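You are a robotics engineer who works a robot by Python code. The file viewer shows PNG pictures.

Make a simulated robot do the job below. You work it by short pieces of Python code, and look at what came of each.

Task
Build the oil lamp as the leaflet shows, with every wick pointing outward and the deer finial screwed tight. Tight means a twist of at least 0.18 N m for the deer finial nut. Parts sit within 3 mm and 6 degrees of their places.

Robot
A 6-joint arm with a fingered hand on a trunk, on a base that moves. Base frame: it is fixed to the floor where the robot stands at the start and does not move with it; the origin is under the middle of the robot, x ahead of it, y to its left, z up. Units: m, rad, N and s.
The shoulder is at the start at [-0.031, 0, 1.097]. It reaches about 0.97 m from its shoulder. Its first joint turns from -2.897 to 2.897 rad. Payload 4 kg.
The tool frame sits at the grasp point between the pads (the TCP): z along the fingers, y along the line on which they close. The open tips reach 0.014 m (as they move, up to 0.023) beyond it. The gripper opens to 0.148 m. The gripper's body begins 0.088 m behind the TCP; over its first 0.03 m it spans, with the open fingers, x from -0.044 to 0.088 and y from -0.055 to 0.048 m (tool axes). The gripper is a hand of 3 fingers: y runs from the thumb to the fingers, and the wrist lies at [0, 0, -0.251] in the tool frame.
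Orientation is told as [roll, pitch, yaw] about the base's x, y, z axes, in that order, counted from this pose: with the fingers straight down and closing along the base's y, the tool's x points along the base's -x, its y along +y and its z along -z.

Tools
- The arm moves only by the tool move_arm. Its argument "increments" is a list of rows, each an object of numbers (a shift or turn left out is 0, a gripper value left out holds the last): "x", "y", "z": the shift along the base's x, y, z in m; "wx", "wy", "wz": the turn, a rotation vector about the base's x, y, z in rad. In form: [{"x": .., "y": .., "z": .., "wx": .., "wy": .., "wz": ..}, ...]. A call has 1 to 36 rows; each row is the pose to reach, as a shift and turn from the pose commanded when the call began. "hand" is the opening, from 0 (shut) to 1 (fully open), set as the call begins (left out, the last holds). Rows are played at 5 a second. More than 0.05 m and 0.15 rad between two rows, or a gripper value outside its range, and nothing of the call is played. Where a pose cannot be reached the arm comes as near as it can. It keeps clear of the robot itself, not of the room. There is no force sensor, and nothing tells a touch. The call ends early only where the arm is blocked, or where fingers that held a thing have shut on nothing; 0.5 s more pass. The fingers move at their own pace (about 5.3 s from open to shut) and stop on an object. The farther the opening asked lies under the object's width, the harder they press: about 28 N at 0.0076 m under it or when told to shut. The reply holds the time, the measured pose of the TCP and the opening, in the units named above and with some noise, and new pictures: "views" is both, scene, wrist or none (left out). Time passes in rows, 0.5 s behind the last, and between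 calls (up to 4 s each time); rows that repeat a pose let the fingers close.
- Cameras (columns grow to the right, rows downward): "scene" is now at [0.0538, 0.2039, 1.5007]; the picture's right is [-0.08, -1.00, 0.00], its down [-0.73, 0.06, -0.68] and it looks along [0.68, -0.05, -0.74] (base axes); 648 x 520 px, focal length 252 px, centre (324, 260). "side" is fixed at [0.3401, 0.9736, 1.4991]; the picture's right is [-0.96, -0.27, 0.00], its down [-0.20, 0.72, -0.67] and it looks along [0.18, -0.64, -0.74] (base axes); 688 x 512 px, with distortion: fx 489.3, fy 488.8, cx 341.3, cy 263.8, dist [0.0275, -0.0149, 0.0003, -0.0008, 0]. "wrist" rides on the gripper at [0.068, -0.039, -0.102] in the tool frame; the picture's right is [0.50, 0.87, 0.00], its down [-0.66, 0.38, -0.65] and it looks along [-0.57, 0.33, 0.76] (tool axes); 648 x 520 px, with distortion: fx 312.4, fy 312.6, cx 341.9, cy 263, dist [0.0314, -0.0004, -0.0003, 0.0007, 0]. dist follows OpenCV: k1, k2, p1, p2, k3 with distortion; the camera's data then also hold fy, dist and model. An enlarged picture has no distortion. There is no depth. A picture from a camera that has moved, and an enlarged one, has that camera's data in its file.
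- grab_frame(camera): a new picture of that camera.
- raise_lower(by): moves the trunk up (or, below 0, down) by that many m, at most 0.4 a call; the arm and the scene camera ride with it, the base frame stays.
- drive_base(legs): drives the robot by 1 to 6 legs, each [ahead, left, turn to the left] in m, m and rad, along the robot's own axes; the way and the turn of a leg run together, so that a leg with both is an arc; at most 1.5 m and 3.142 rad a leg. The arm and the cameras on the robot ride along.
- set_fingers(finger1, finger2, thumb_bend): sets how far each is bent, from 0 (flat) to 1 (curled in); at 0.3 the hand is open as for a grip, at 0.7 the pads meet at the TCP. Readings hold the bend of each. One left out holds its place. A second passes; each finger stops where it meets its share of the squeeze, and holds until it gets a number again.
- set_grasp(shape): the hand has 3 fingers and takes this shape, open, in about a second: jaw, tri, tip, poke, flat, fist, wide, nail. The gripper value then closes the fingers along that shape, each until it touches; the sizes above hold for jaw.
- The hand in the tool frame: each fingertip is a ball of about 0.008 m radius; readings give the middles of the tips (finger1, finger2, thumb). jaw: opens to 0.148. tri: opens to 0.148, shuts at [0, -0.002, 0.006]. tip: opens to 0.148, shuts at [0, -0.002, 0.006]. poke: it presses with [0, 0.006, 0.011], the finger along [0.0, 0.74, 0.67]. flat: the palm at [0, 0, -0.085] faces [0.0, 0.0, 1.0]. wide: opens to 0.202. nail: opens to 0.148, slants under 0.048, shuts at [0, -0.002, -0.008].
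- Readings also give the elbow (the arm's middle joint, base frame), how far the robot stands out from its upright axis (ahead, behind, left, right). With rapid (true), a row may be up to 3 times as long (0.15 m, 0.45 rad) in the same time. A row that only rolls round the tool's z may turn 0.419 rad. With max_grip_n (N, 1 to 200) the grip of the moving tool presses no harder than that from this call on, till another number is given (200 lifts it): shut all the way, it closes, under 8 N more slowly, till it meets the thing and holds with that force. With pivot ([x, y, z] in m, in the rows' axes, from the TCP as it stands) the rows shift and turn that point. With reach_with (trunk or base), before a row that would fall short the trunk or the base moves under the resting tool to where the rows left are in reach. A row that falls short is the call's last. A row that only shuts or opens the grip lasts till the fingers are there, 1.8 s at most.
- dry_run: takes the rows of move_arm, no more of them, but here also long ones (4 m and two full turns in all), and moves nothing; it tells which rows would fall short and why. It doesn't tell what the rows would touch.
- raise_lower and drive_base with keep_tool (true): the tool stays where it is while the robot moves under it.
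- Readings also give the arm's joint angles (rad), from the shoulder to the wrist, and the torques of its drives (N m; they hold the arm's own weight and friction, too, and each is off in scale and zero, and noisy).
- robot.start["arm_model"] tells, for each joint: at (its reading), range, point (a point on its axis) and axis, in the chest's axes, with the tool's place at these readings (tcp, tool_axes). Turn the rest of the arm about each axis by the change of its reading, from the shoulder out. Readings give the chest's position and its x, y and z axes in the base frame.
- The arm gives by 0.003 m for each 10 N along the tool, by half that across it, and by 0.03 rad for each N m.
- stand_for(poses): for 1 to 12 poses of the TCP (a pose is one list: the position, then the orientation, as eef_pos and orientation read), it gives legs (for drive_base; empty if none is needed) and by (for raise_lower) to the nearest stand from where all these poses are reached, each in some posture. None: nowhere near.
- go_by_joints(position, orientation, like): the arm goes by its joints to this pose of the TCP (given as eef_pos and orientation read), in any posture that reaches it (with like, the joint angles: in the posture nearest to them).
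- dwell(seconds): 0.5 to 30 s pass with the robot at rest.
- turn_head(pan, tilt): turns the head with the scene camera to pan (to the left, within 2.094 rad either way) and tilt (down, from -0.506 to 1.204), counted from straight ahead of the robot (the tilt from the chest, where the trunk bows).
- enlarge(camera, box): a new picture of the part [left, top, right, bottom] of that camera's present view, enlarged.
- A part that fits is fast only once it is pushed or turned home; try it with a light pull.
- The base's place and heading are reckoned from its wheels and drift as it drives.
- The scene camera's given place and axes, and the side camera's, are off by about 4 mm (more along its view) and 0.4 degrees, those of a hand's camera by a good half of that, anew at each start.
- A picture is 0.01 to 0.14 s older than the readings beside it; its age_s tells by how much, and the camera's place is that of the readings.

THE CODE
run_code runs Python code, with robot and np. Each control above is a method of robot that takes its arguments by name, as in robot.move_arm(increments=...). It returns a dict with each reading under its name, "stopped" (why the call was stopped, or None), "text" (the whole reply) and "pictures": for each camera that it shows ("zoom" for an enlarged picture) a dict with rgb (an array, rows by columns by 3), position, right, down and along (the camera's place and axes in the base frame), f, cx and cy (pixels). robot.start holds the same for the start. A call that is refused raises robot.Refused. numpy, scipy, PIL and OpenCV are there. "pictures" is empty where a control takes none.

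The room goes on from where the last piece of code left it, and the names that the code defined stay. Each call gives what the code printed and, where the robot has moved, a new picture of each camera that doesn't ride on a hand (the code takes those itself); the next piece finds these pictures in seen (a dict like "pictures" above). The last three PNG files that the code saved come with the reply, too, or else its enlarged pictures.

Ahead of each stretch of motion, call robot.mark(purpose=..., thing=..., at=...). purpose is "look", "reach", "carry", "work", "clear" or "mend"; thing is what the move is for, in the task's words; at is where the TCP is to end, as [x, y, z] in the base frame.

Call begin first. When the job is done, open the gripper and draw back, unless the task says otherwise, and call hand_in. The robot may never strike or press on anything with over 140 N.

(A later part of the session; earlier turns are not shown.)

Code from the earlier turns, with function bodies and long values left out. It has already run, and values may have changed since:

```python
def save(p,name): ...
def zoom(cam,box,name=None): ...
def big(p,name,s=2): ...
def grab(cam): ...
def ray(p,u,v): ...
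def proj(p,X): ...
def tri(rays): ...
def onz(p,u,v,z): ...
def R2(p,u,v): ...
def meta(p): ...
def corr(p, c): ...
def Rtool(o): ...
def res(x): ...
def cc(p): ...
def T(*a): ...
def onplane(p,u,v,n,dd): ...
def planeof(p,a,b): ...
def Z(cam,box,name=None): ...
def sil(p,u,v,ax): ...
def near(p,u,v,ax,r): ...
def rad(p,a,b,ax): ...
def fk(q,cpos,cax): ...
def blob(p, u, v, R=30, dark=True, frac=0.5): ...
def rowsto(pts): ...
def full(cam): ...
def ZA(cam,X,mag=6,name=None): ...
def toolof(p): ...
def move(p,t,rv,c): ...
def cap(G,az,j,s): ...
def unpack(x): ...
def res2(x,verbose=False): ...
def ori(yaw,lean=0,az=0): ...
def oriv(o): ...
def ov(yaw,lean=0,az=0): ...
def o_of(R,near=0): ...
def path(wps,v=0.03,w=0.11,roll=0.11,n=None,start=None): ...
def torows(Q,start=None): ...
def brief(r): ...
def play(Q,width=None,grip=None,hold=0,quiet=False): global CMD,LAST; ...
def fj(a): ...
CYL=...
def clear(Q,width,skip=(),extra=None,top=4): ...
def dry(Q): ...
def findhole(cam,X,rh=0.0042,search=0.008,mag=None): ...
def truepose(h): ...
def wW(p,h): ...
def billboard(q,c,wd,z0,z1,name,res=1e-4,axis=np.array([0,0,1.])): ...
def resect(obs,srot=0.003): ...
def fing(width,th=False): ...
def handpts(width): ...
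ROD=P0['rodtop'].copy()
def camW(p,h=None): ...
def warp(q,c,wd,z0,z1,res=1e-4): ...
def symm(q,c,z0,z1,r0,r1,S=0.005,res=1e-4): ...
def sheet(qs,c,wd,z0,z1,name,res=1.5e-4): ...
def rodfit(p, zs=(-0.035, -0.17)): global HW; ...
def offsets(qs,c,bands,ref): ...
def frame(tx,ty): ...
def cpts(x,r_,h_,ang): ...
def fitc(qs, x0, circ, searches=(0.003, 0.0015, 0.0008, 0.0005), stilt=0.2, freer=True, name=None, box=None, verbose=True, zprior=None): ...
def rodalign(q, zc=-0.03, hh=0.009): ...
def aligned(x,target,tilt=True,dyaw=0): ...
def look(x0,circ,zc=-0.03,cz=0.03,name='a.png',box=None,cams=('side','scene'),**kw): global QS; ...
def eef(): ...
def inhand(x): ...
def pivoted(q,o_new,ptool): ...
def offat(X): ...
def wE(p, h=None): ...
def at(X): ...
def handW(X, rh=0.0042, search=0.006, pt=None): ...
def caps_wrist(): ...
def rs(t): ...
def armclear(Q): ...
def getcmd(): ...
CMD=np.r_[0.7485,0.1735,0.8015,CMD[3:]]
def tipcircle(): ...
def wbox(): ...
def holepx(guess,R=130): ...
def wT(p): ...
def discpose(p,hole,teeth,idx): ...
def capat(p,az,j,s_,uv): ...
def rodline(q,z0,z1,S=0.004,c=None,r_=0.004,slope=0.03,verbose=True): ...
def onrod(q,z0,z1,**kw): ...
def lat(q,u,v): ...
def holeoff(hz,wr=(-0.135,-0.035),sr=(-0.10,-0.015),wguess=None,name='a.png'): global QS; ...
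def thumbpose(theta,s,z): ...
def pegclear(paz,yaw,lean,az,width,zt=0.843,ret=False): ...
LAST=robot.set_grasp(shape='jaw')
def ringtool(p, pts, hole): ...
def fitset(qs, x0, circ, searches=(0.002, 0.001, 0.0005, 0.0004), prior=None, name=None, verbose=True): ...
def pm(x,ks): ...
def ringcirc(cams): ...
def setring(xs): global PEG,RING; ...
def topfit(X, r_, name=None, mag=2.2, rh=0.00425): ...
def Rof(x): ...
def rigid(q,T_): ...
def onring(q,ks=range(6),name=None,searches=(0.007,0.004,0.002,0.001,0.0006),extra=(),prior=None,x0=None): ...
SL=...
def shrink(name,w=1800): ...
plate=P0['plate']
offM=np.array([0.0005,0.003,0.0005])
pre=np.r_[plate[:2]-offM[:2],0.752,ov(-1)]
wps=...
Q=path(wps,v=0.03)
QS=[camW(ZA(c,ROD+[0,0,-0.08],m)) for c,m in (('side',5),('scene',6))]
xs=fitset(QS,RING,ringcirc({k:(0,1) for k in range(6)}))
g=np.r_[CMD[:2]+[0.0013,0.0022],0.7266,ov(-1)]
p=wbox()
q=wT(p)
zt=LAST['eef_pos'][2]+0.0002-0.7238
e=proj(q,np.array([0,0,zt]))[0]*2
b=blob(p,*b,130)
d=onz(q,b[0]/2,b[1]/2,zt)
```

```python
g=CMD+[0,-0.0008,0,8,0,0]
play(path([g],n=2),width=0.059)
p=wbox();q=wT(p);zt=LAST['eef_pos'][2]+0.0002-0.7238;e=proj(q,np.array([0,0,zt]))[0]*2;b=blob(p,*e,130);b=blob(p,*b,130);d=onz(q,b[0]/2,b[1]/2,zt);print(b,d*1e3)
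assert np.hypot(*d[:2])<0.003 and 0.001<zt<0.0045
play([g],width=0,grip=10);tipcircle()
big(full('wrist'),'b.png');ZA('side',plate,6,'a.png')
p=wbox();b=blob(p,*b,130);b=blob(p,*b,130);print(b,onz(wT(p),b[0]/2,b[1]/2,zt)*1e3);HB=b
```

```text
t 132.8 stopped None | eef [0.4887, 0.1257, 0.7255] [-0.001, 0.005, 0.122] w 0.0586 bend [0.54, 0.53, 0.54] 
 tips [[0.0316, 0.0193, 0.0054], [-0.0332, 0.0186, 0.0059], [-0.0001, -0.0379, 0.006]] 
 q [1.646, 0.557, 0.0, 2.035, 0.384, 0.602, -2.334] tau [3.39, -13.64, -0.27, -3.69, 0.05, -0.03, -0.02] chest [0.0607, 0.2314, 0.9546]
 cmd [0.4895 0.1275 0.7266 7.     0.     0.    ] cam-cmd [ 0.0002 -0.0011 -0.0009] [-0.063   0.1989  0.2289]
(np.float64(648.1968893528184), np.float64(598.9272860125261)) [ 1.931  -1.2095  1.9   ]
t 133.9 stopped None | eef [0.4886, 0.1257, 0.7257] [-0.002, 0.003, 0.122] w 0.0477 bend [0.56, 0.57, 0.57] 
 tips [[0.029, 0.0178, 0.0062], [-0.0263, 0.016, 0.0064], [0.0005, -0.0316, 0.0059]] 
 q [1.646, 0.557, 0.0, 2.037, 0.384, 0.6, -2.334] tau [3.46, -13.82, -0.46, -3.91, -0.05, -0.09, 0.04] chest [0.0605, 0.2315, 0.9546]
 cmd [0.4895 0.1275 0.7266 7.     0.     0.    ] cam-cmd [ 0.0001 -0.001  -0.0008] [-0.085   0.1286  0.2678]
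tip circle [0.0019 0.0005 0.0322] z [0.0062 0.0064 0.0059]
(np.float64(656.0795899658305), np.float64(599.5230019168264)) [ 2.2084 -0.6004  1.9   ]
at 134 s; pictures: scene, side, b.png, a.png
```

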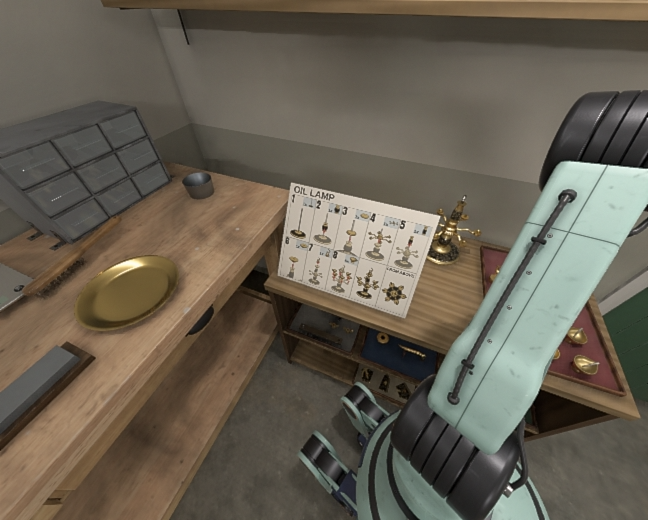

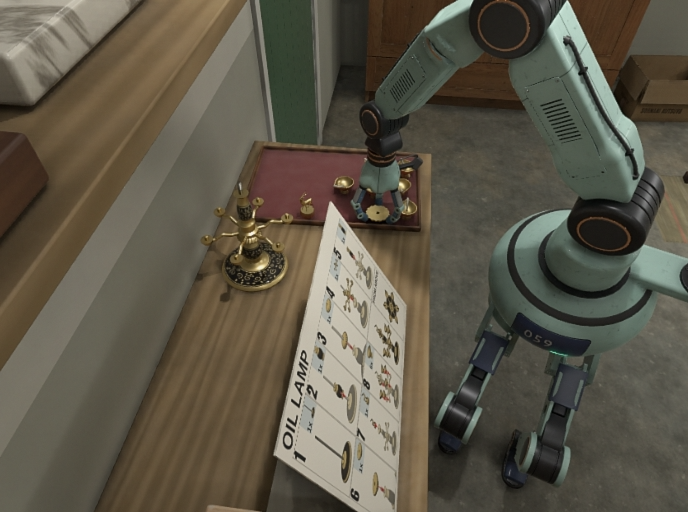

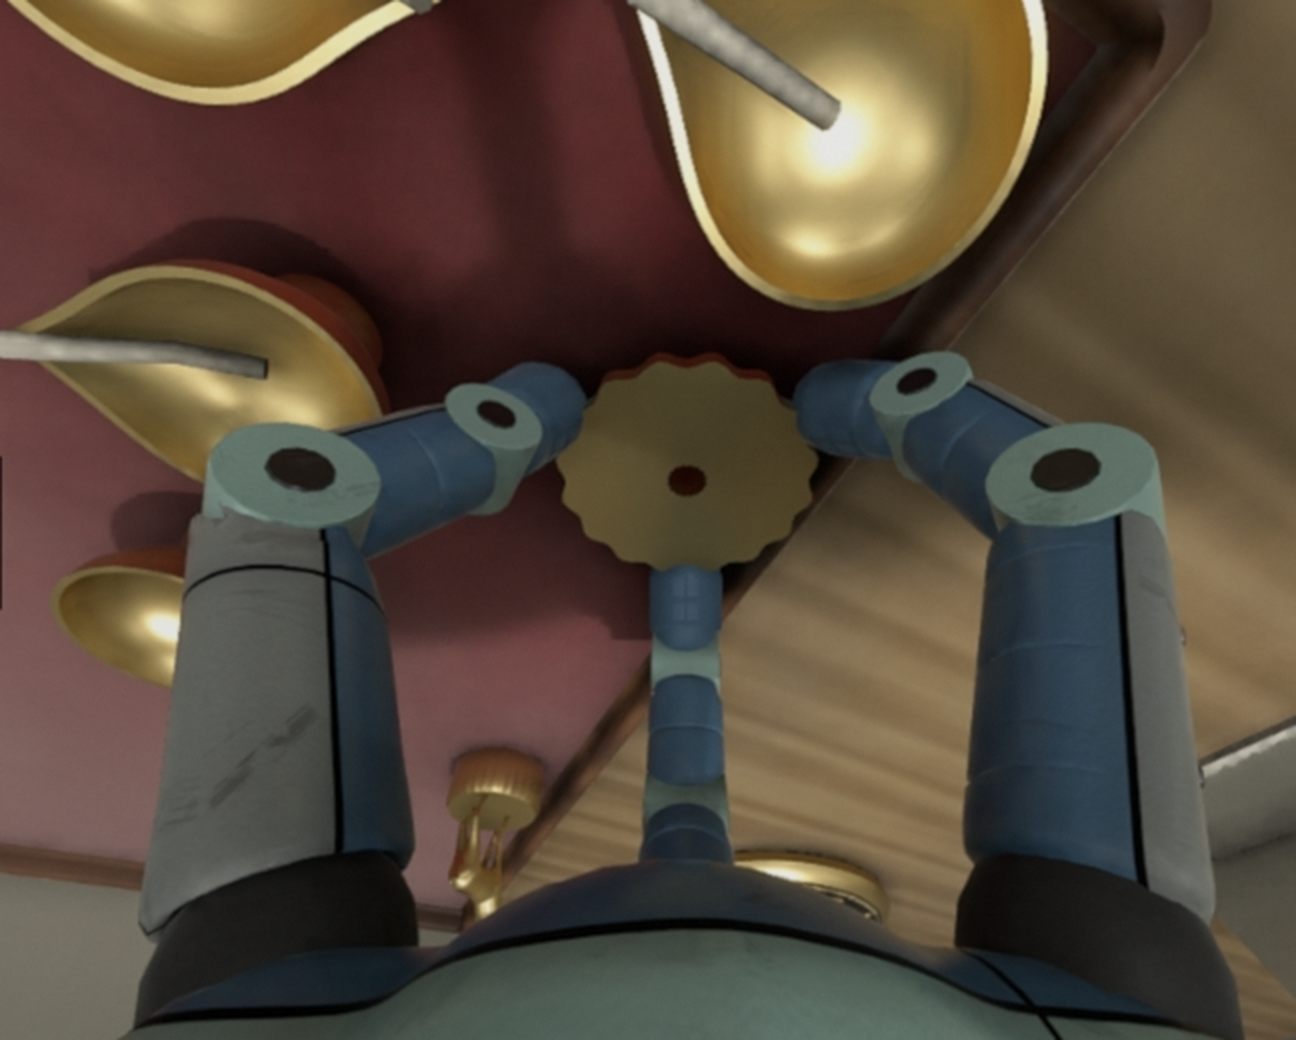

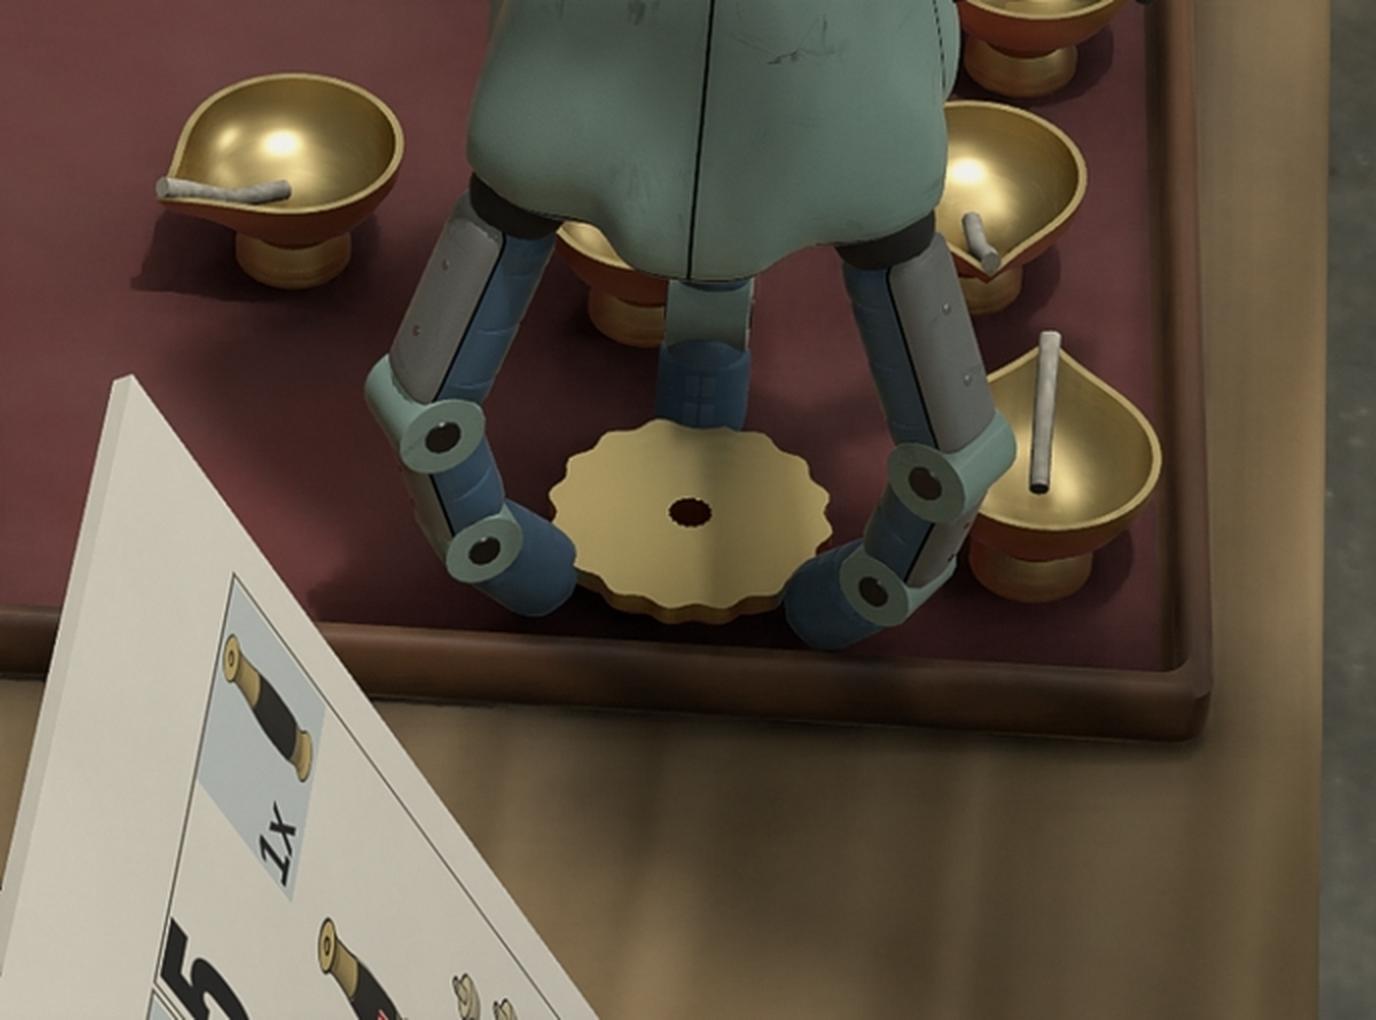

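```python
CYL.pop('plate',None)
for k in [k for k in CYL if k.startswith('rim')]: CYL.pop(k)
platepts=np.array([[0.022*np.cos(a),0.022*np.sin(a),0.006,0.005] for a in np.arange(0,6.28,0.5)]+[[0.01*np.cos(a),0.01*np.sin(a),0.014,0.004] for a in np.arange(0,6.28,0.8)])
hov=np.r_[0.7120,0.3431,0.9595,ov(0)]
S0=CMD+[0,0,0.003,0,0,0]
wps=[CMD+[0,0,0.014,0,0,0],np.r_[0.497,0.132,0.785,ov(6)],np.r_[0.585,0.205,0.905,ov(3)],np.r_[hov[0]-0.033,hov[1]-0.038,0.966,ov(0)],hov]
Q=np.vstack([S0,path(wps,v=0.03,start=S0)]);print(len(Q))
clear(path(wps,n=100)[8:],0.048,extra=platepts);armclear(Q);dry(Q)
robot.mark(purpose='carry',thing='scalloped plate',at=list(map(float,hov[:3])))
play(Q);tipcircle()
p=wbox();b=blob(p,*HB,130);b=blob(p,*b,130);print(b,HB)
big(full('wrist'),'b.png');ZA('side',ROD+[0,0,0.0],6,'a.png')
```

```text
19
clear: [('rod', (0.0065, 'part', 91)), ('c3', (0.0235, 'th', 0)), ('c6', (0.0272, 'f1', 0)), ('slim', (0.0335, 'part', 91))] shelf (0.046, 'wrist', 78) leaflet (0.1003, 'f1', 69) wall (0.0545, 'f2', 91)
forearm-shelf (np.float64(0.0275), 15, np.float64(0.1)) forearm-leaflet (np.float64(0.1719), 0, np.float64(0.1)) last reach 0.682
dry: every row is in reach
t 138.2 stopped None | eef [0.7122, 0.3439, 0.9587] [0.001, 0.005, 0.003] w 0.0489 bend [0.56, 0.58, 0.57] 
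 tips [[0.0291, 0.0164, 0.0062], [-0.0269, 0.0148, 0.006], [0.0004, -0.0334, 0.0059]] 
 q [1.293, 0.771, 0.0, 0.723, 0.209, 1.59, -1.527] tau [4.47, -19.67, -0.43, -5.71, 0.06, -0.11, 0.05] chest [0.0605, 0.2315, 0.9546]
 cmd [0.712  0.3431 0.9595 0.     0.     0.    ] cam-cmd [ 0.0002  0.0001 -0.0017] [0.131  0.204  0.0144]
tip circle [ 0.0016 -0.0009  0.0325] z [0.0062 0.006  0.0059]
(np.float64(650.8530239378567), np.float64(597.5106214331008)) (np.float64(656.0795899658305), np.float64(599.5230019168264))
at 138 s; pictures: scene, side, b.png, a.png
```

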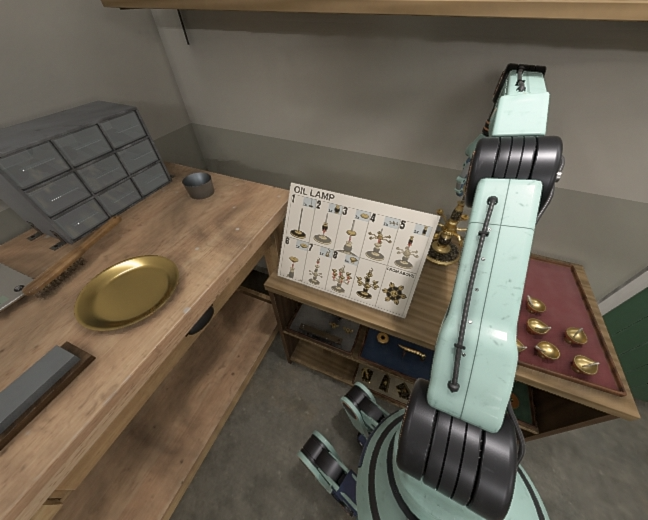

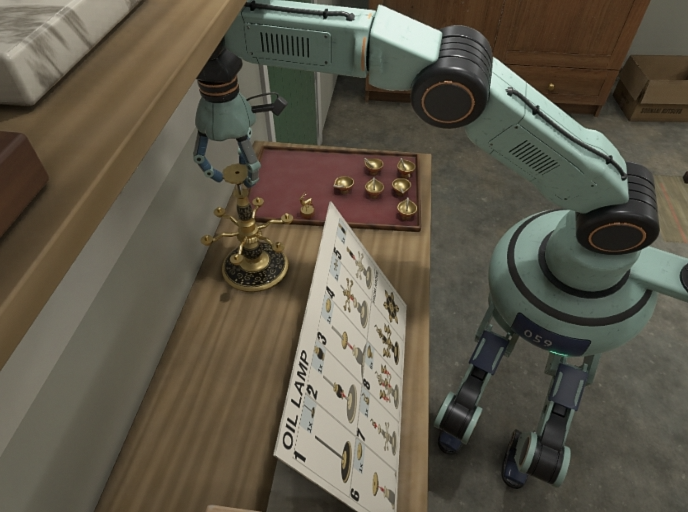

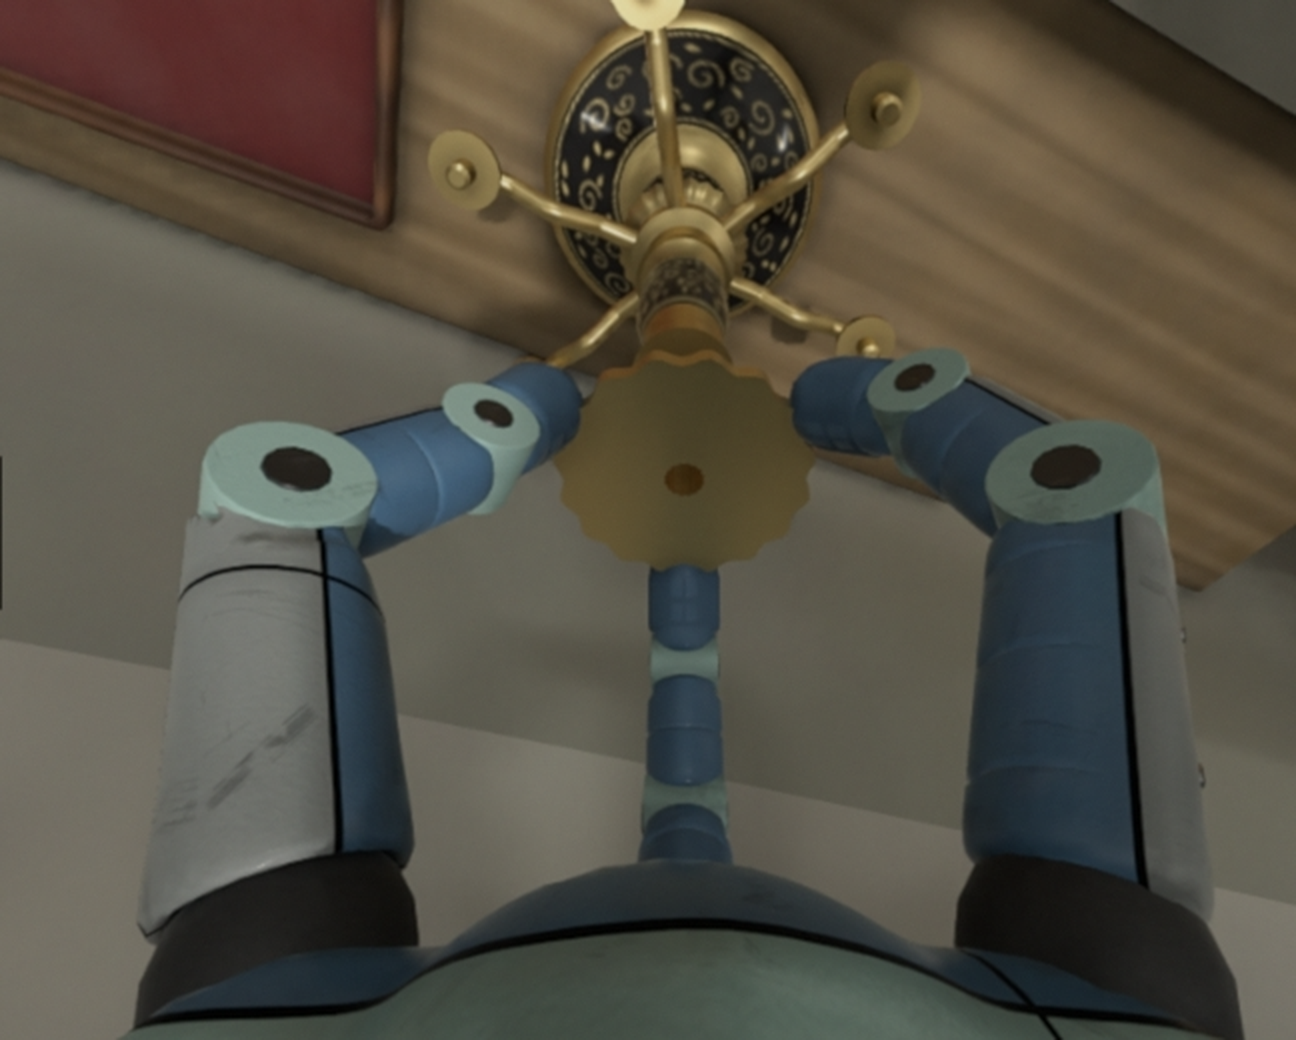

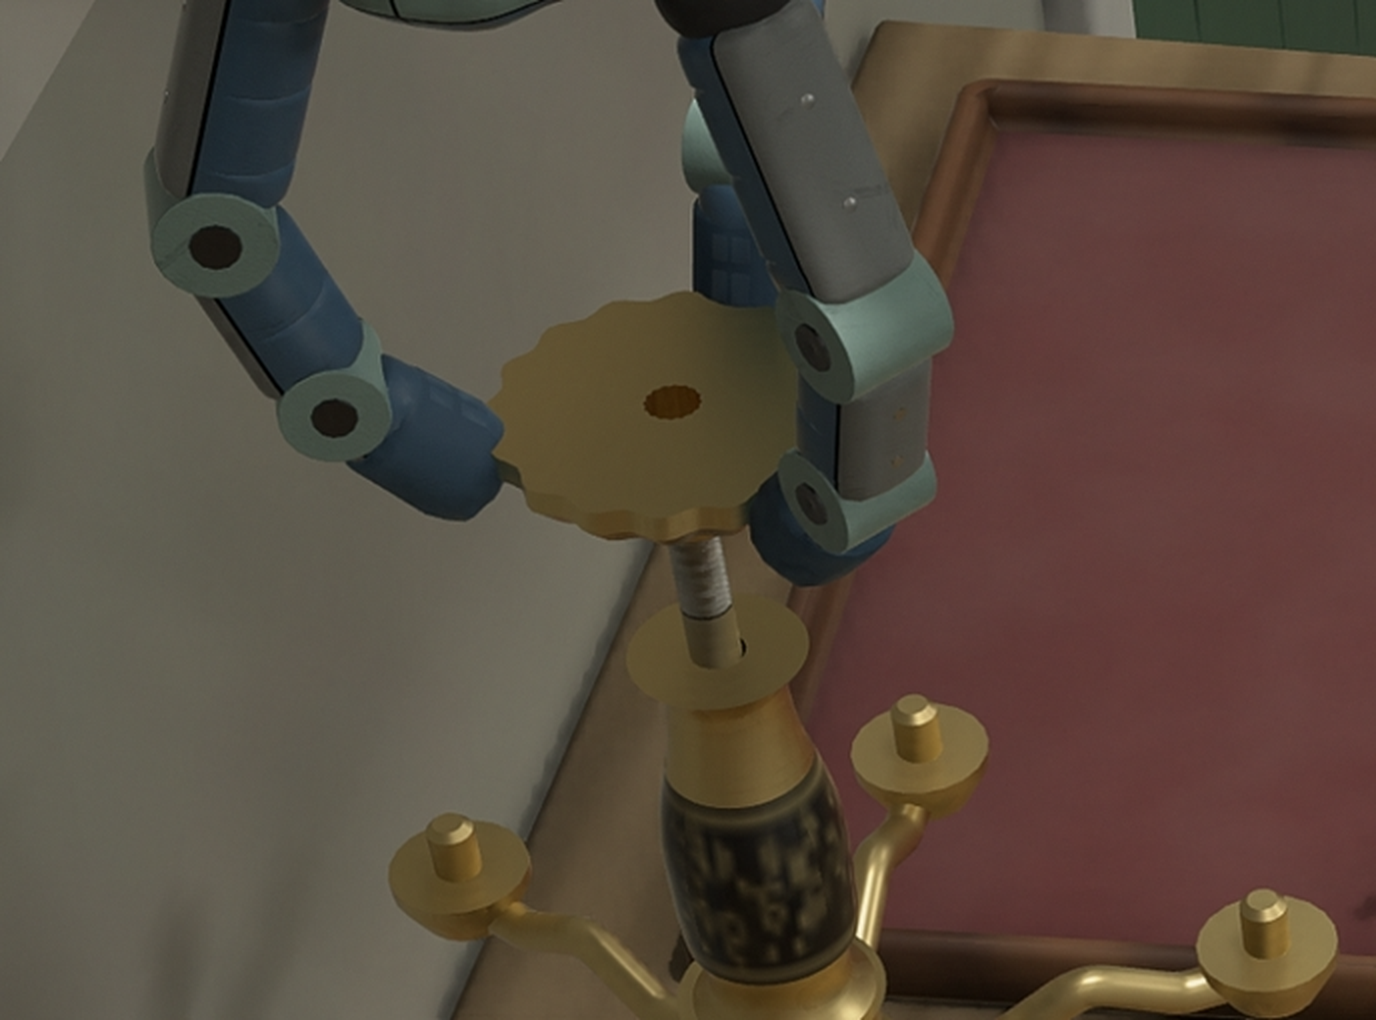

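```python
def wristW(ks,box=(117,0,567,361),name=None,guess=(0.003,0.0008,0.0005),extra=()):
    pw=Z('wrist',list(box))
    x1=fitset([wE(pw)],RING+np.r_[guess,0,0,0],ringcirc({k:(0,) for k in ks})+list(extra),searches=(0.004,0.003,0.002,0.001,0.0006),prior=np.r_[[.01]*3,[.003]*3],name=name)
    R_=Rof(RING)@Rof(x1).T;TW=(R_,RING[:3]-R_@x1[:3]);pE=eef()[0];tcpW=TW[0]@(pE+offat(pE))+TW[1];print('tcp true',tcpW,(tcpW-CMD[:3])*1e3)
    return rigid(wE(pw),TW),TW,tcpW
qw,TW,tcpW=wristW((2,3,4,5),name='b.png',extra=[(np.array([-0.0004,-0.0003,0.0999]),0.014,1,70,(0,))])
qs_=cc(ZA('side',ROD+[0,0,0.0],6));qs_=onrod(qs_,-0.024,-0.006,S=0.001,slope=0)
bs=blob(qs_,672,402,56);e=proj(qw,ROD+[0,0,0.022])[0]*2;pg=dict(rgb=np.asarray(qw['rgb'])[...,1:]);bw=blob(pg,*e,56);bw=blob(pg,*bw,56)
def meet(*rays):
    A=sum(np.eye(3)-np.outer(d,d)/(d@d) for o,d in rays);B=sum((np.eye(3)-np.outer(d,d)/(d@d))@o for o,d in rays);X=np.linalg.solve(A,B)
    return X,[round(float(np.linalg.norm(np.cross(X-o,d))/np.linalg.norm(d))*1e3,2) for o,d in rays]
X,e_=meet(R2(qs_,*bs),R2(qw,*bw));print((X-ROD)*1e3,e_)
A,B=lat(qs_,*bs),lat(qw,*bw);print(np.linalg.solve(np.array([A[0],B[0]]),[A[1],B[1]])*1e3)
```

```text
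fit [0.7106 0.3477 0.8087] tilt/yaw deg [  0.2309  -0.404  -22.1175] dr mm [0.0699 0.0111] inl ['47/52', '59/72', '27/28', '76/81', '39/39']
tcp true [0.7083 0.3469 0.958 ] [-3.7396  3.7545 -1.4846]
side rod line score 1.30 off -0.10 mm slope 0.0000
[-0.9562 -0.2633 20.6015] [0.17, 0.17]
[-0.8864 -0.1394]
at 138 s; pictures: b.png
```

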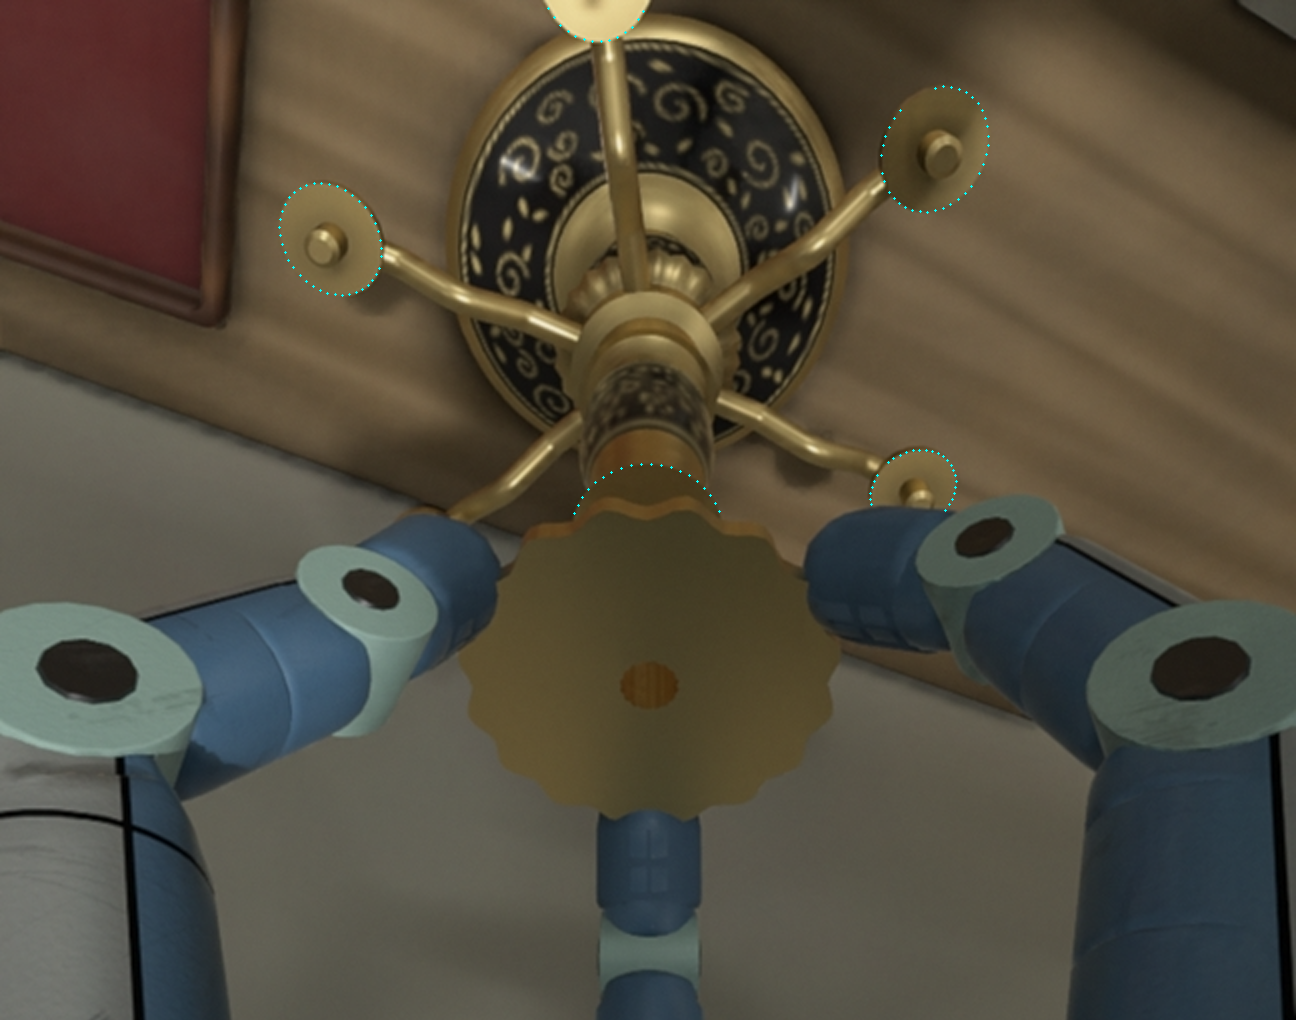

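```python
q1=CMD+[0.0006,0.0002,-0.002,0,0,0];q2=q1+[0,0,-0.007,0,0,0];q3=CMD+[0.0004,0.0002,-0.0318,0,0,0]
robot.mark(purpose='carry',thing='scalloped plate',at=list(map(float,q3[:3])))
b0=np.array(b);play(path([q1,q2],n=4))
p=wbox();b=blob(p,*b0,130);b=blob(p,*b,130);print(b,b0)
assert np.linalg.norm(np.array(b)-b0)<12 and LAST['eef_pos'][2]-CMD[2]<0.001
play(path([q3],n=5));tipcircle()
p=wbox();big(p,'b.png');ps=ZA('side',ROD+[0,0,-0.01],6,'a.png')
```

```text
t 139.5 stopped None | eef [0.7127, 0.3431, 0.9505] [0.003, 0.005, 0.003] w 0.049 bend [0.56, 0.58, 0.57] 
 tips [[0.0291, 0.0164, 0.0062], [-0.0269, 0.0148, 0.006], [0.0004, -0.0334, 0.0059]] 
 q [1.292, 0.771, 0.0, 0.747, 0.211, 1.566, -1.531] tau [4.29, -20.5, -0.22, -5.88, -0.08, -0.04, 0.04] chest [0.0606, 0.2315, 0.9546]
 cmd [0.7126 0.3433 0.9505 0.     0.     0.    ] cam-cmd [ 0.0002 -0.0005 -0.0003] [0.1858 0.241  0.0363]
(np.float64(649.390435047774), np.float64(595.9686826590771)) [650.853  597.5106]
t 140.8 stopped None | eef [0.7126, 0.3437, 0.9268] [0.003, 0.005, 0.003] w 0.0493 bend [0.56, 0.58, 0.57] 
 tips [[0.0292, 0.0169, 0.0066], [-0.0269, 0.0148, 0.006], [0.0004, -0.0334, 0.0059]] 
 q [1.283, 0.764, 0.0, 0.824, 0.211, 1.494, -1.538] tau [3.89, -19.83, -0.32, -5.46, -0.13, -0.16, 0.11] chest [0.0605, 0.2315, 0.9546]
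 cmd [0.7124 0.3433 0.9277 0.     0.     0.    ] cam-cmd [ 0.0013  0.0008 -0.0006] [ 0.0961  0.1334 -0.0021]
tip circle [ 0.0018 -0.0008  0.0326] z [0.0066 0.006  0.0059]
at 141 s; pictures: scene, side, b.png, a.png
```

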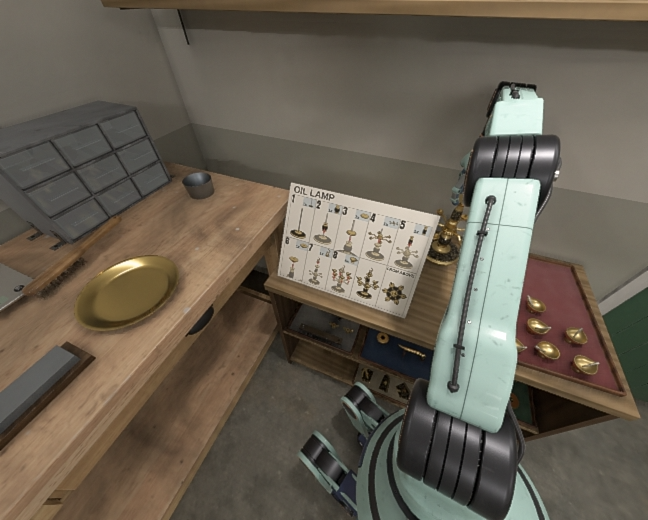

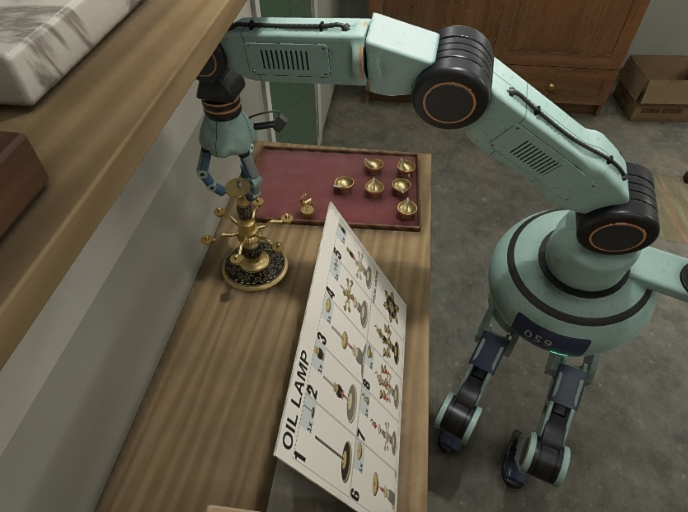

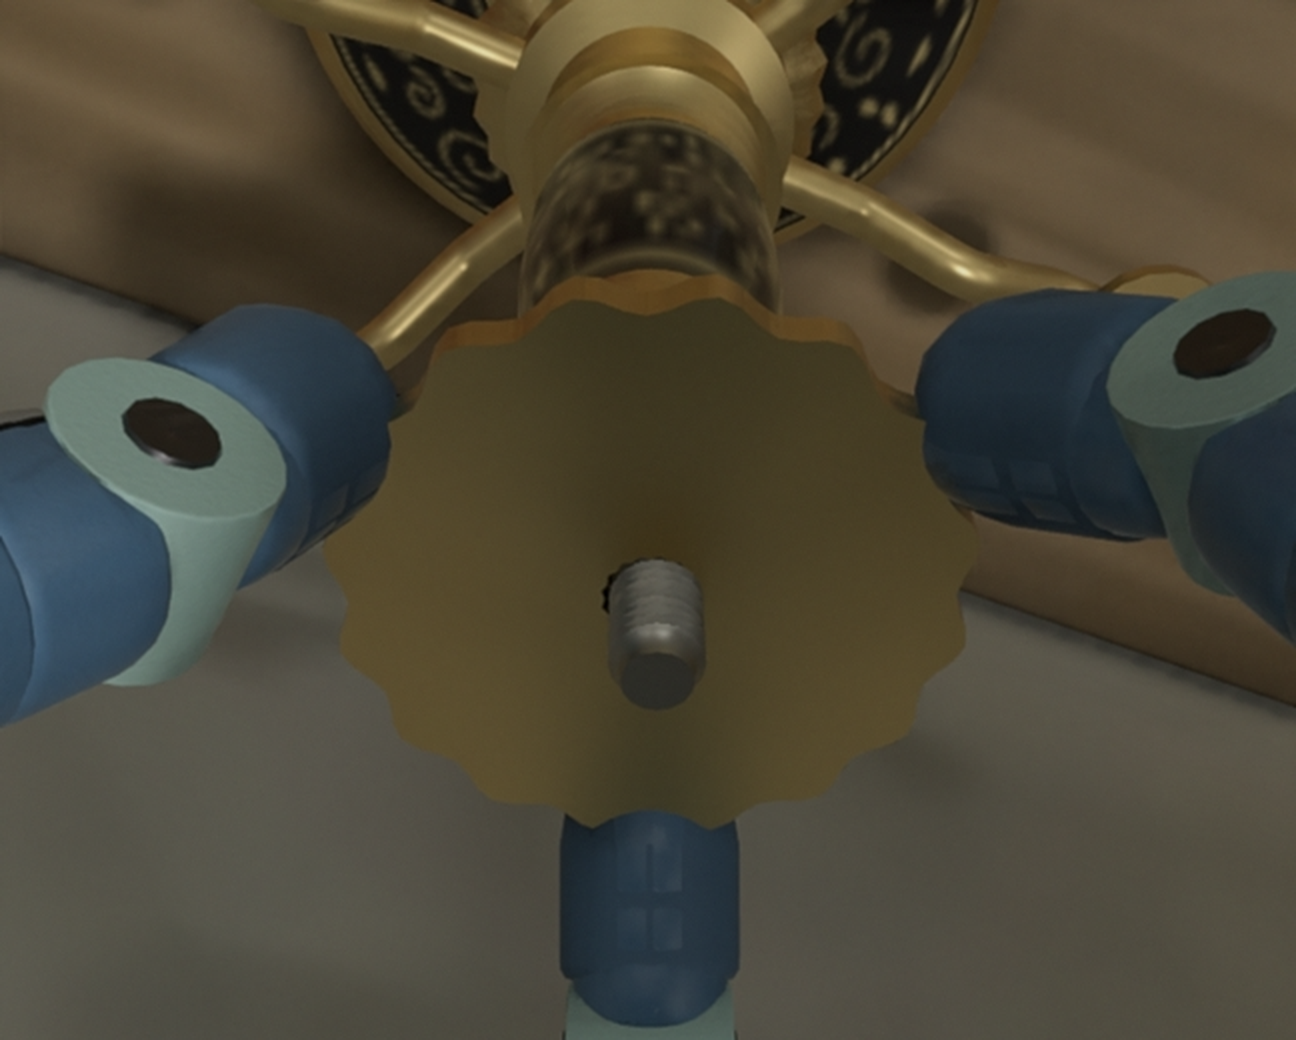

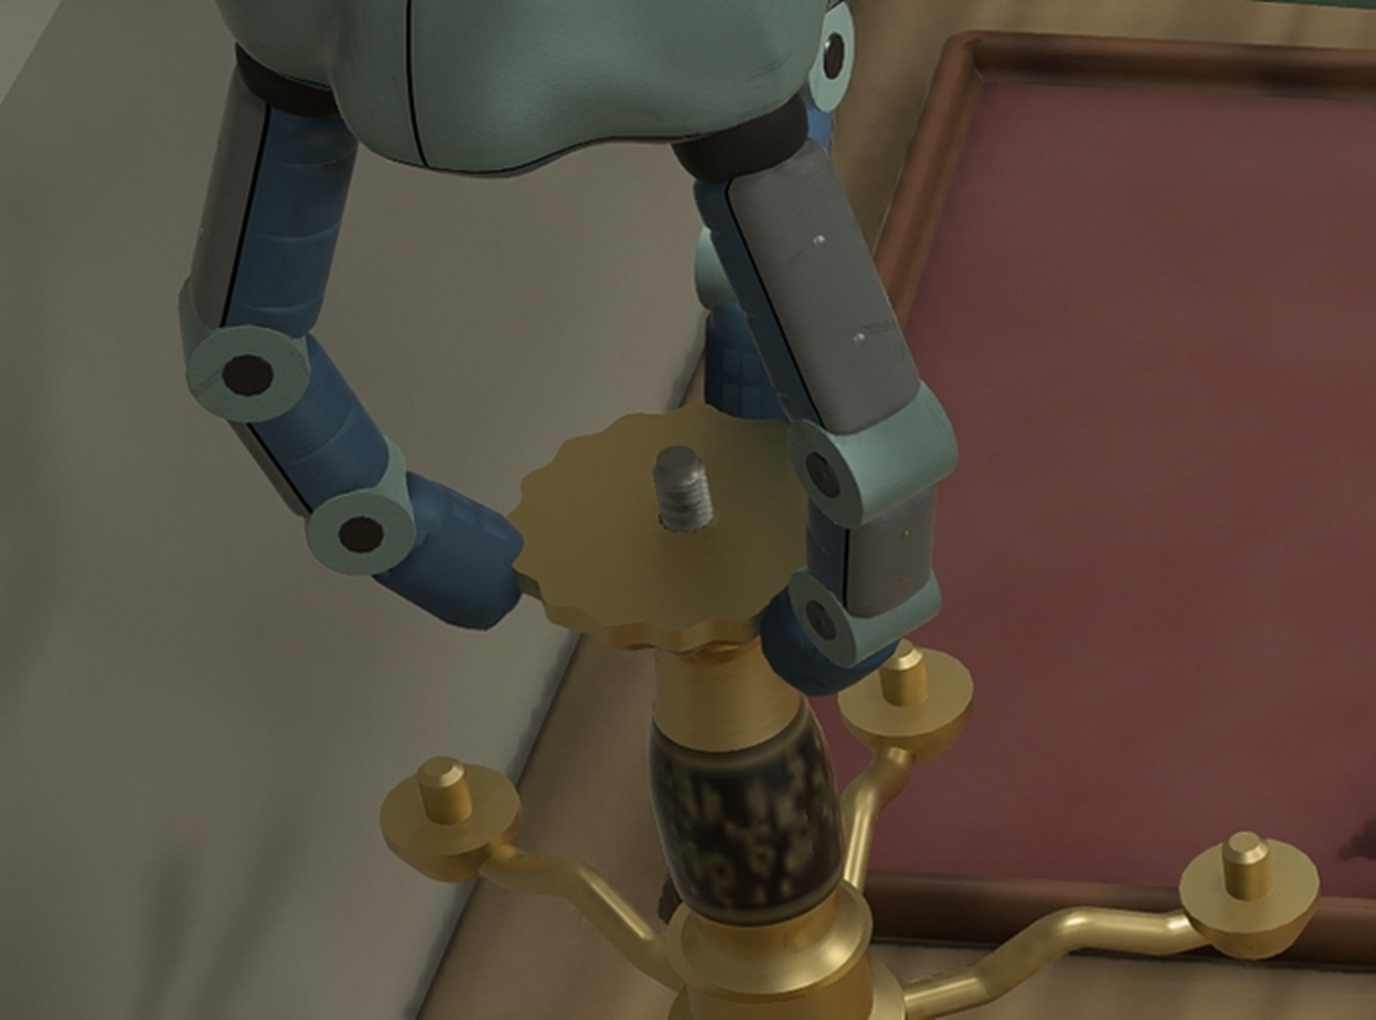

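```python
CYL['plate']=(ROD[0],ROD[1],0.0272,0.914,0.9236)
deer=np.array([0.6494,0.1633,0.7255]);offD=np.array([-0.0015,0.003,0.0])
robot.mark(purpose='clear',thing='scalloped plate',at=list(map(float,CMD[:3])))
play([CMD],width=0.062,quiet=True)
pre=np.r_[deer[:2]-offD[:2],0.792,ov(8)]
wps=[CMD+[-0.001,-0.001,0.016,0,0,0],np.r_[CMD[0]-0.008,CMD[1]-0.05,0.952,ov(1)],np.r_[0.672,0.205,0.905,ov(6)],np.r_[pre[0]+0.002,pre[1]+0.004,0.828,ov(8)],pre]
Q=path(wps,v=0.026);print(len(Q));clear(path(wps,n=100)[4:],0.062);armclear(Q);dry(Q)
robot.mark(purpose='reach',thing='deer finial nut',at=list(map(float,pre[:3])))
play(Q)
big(full('wrist'),'b.png');ZA('side',deer+[0,0,0.02],6,'c.png');ZA('side',ROD+[0,0,-0.03],6,'a.png')
```

```text
15
clear: [('plate', (0.0055, 'f1', 0)), ('deer', (0.0091, 'f1', 95)), ('rod', (0.0211, 'f1', 7)), ('slim', (0.0253, 'f1', 0))] shelf (0.06, 'wrist', 17) leaflet (0.1201, 'f1', 5) wall (0.0513, 'f2', 0)
forearm-shelf (np.float64(0.0389), 3, np.float64(0.12)) forearm-leaflet (np.float64(0.1816), 14, np.float64(0.12)) last reach 0.572
dry: every row is in reach
t 145.3 stopped None | eef [0.6506, 0.159, 0.7902] [0.002, -0.002, 0.138] w 0.0613 bend [0.53, 0.53, 0.53] 
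 tips [[0.0342, 0.0206, 0.0065], [-0.0344, 0.0203, 0.006], [0.0003, -0.0389, 0.0058]] 
 q [1.538, 0.73, 0.0, 1.41, 0.262, 1.011, -2.058] tau [4.36, -18.59, -0.26, -5.1, -0.02, -0.11, 0.05] chest [0.0605, 0.2315, 0.9546]
 cmd [0.6509 0.1603 0.792  8.     0.     0.    ] cam-cmd [ 0.0001 -0.0012 -0.0028] [-0.0246 -0.016  -0.0683]
at 145 s; pictures: scene, side, b.png, c.png, a.png
```

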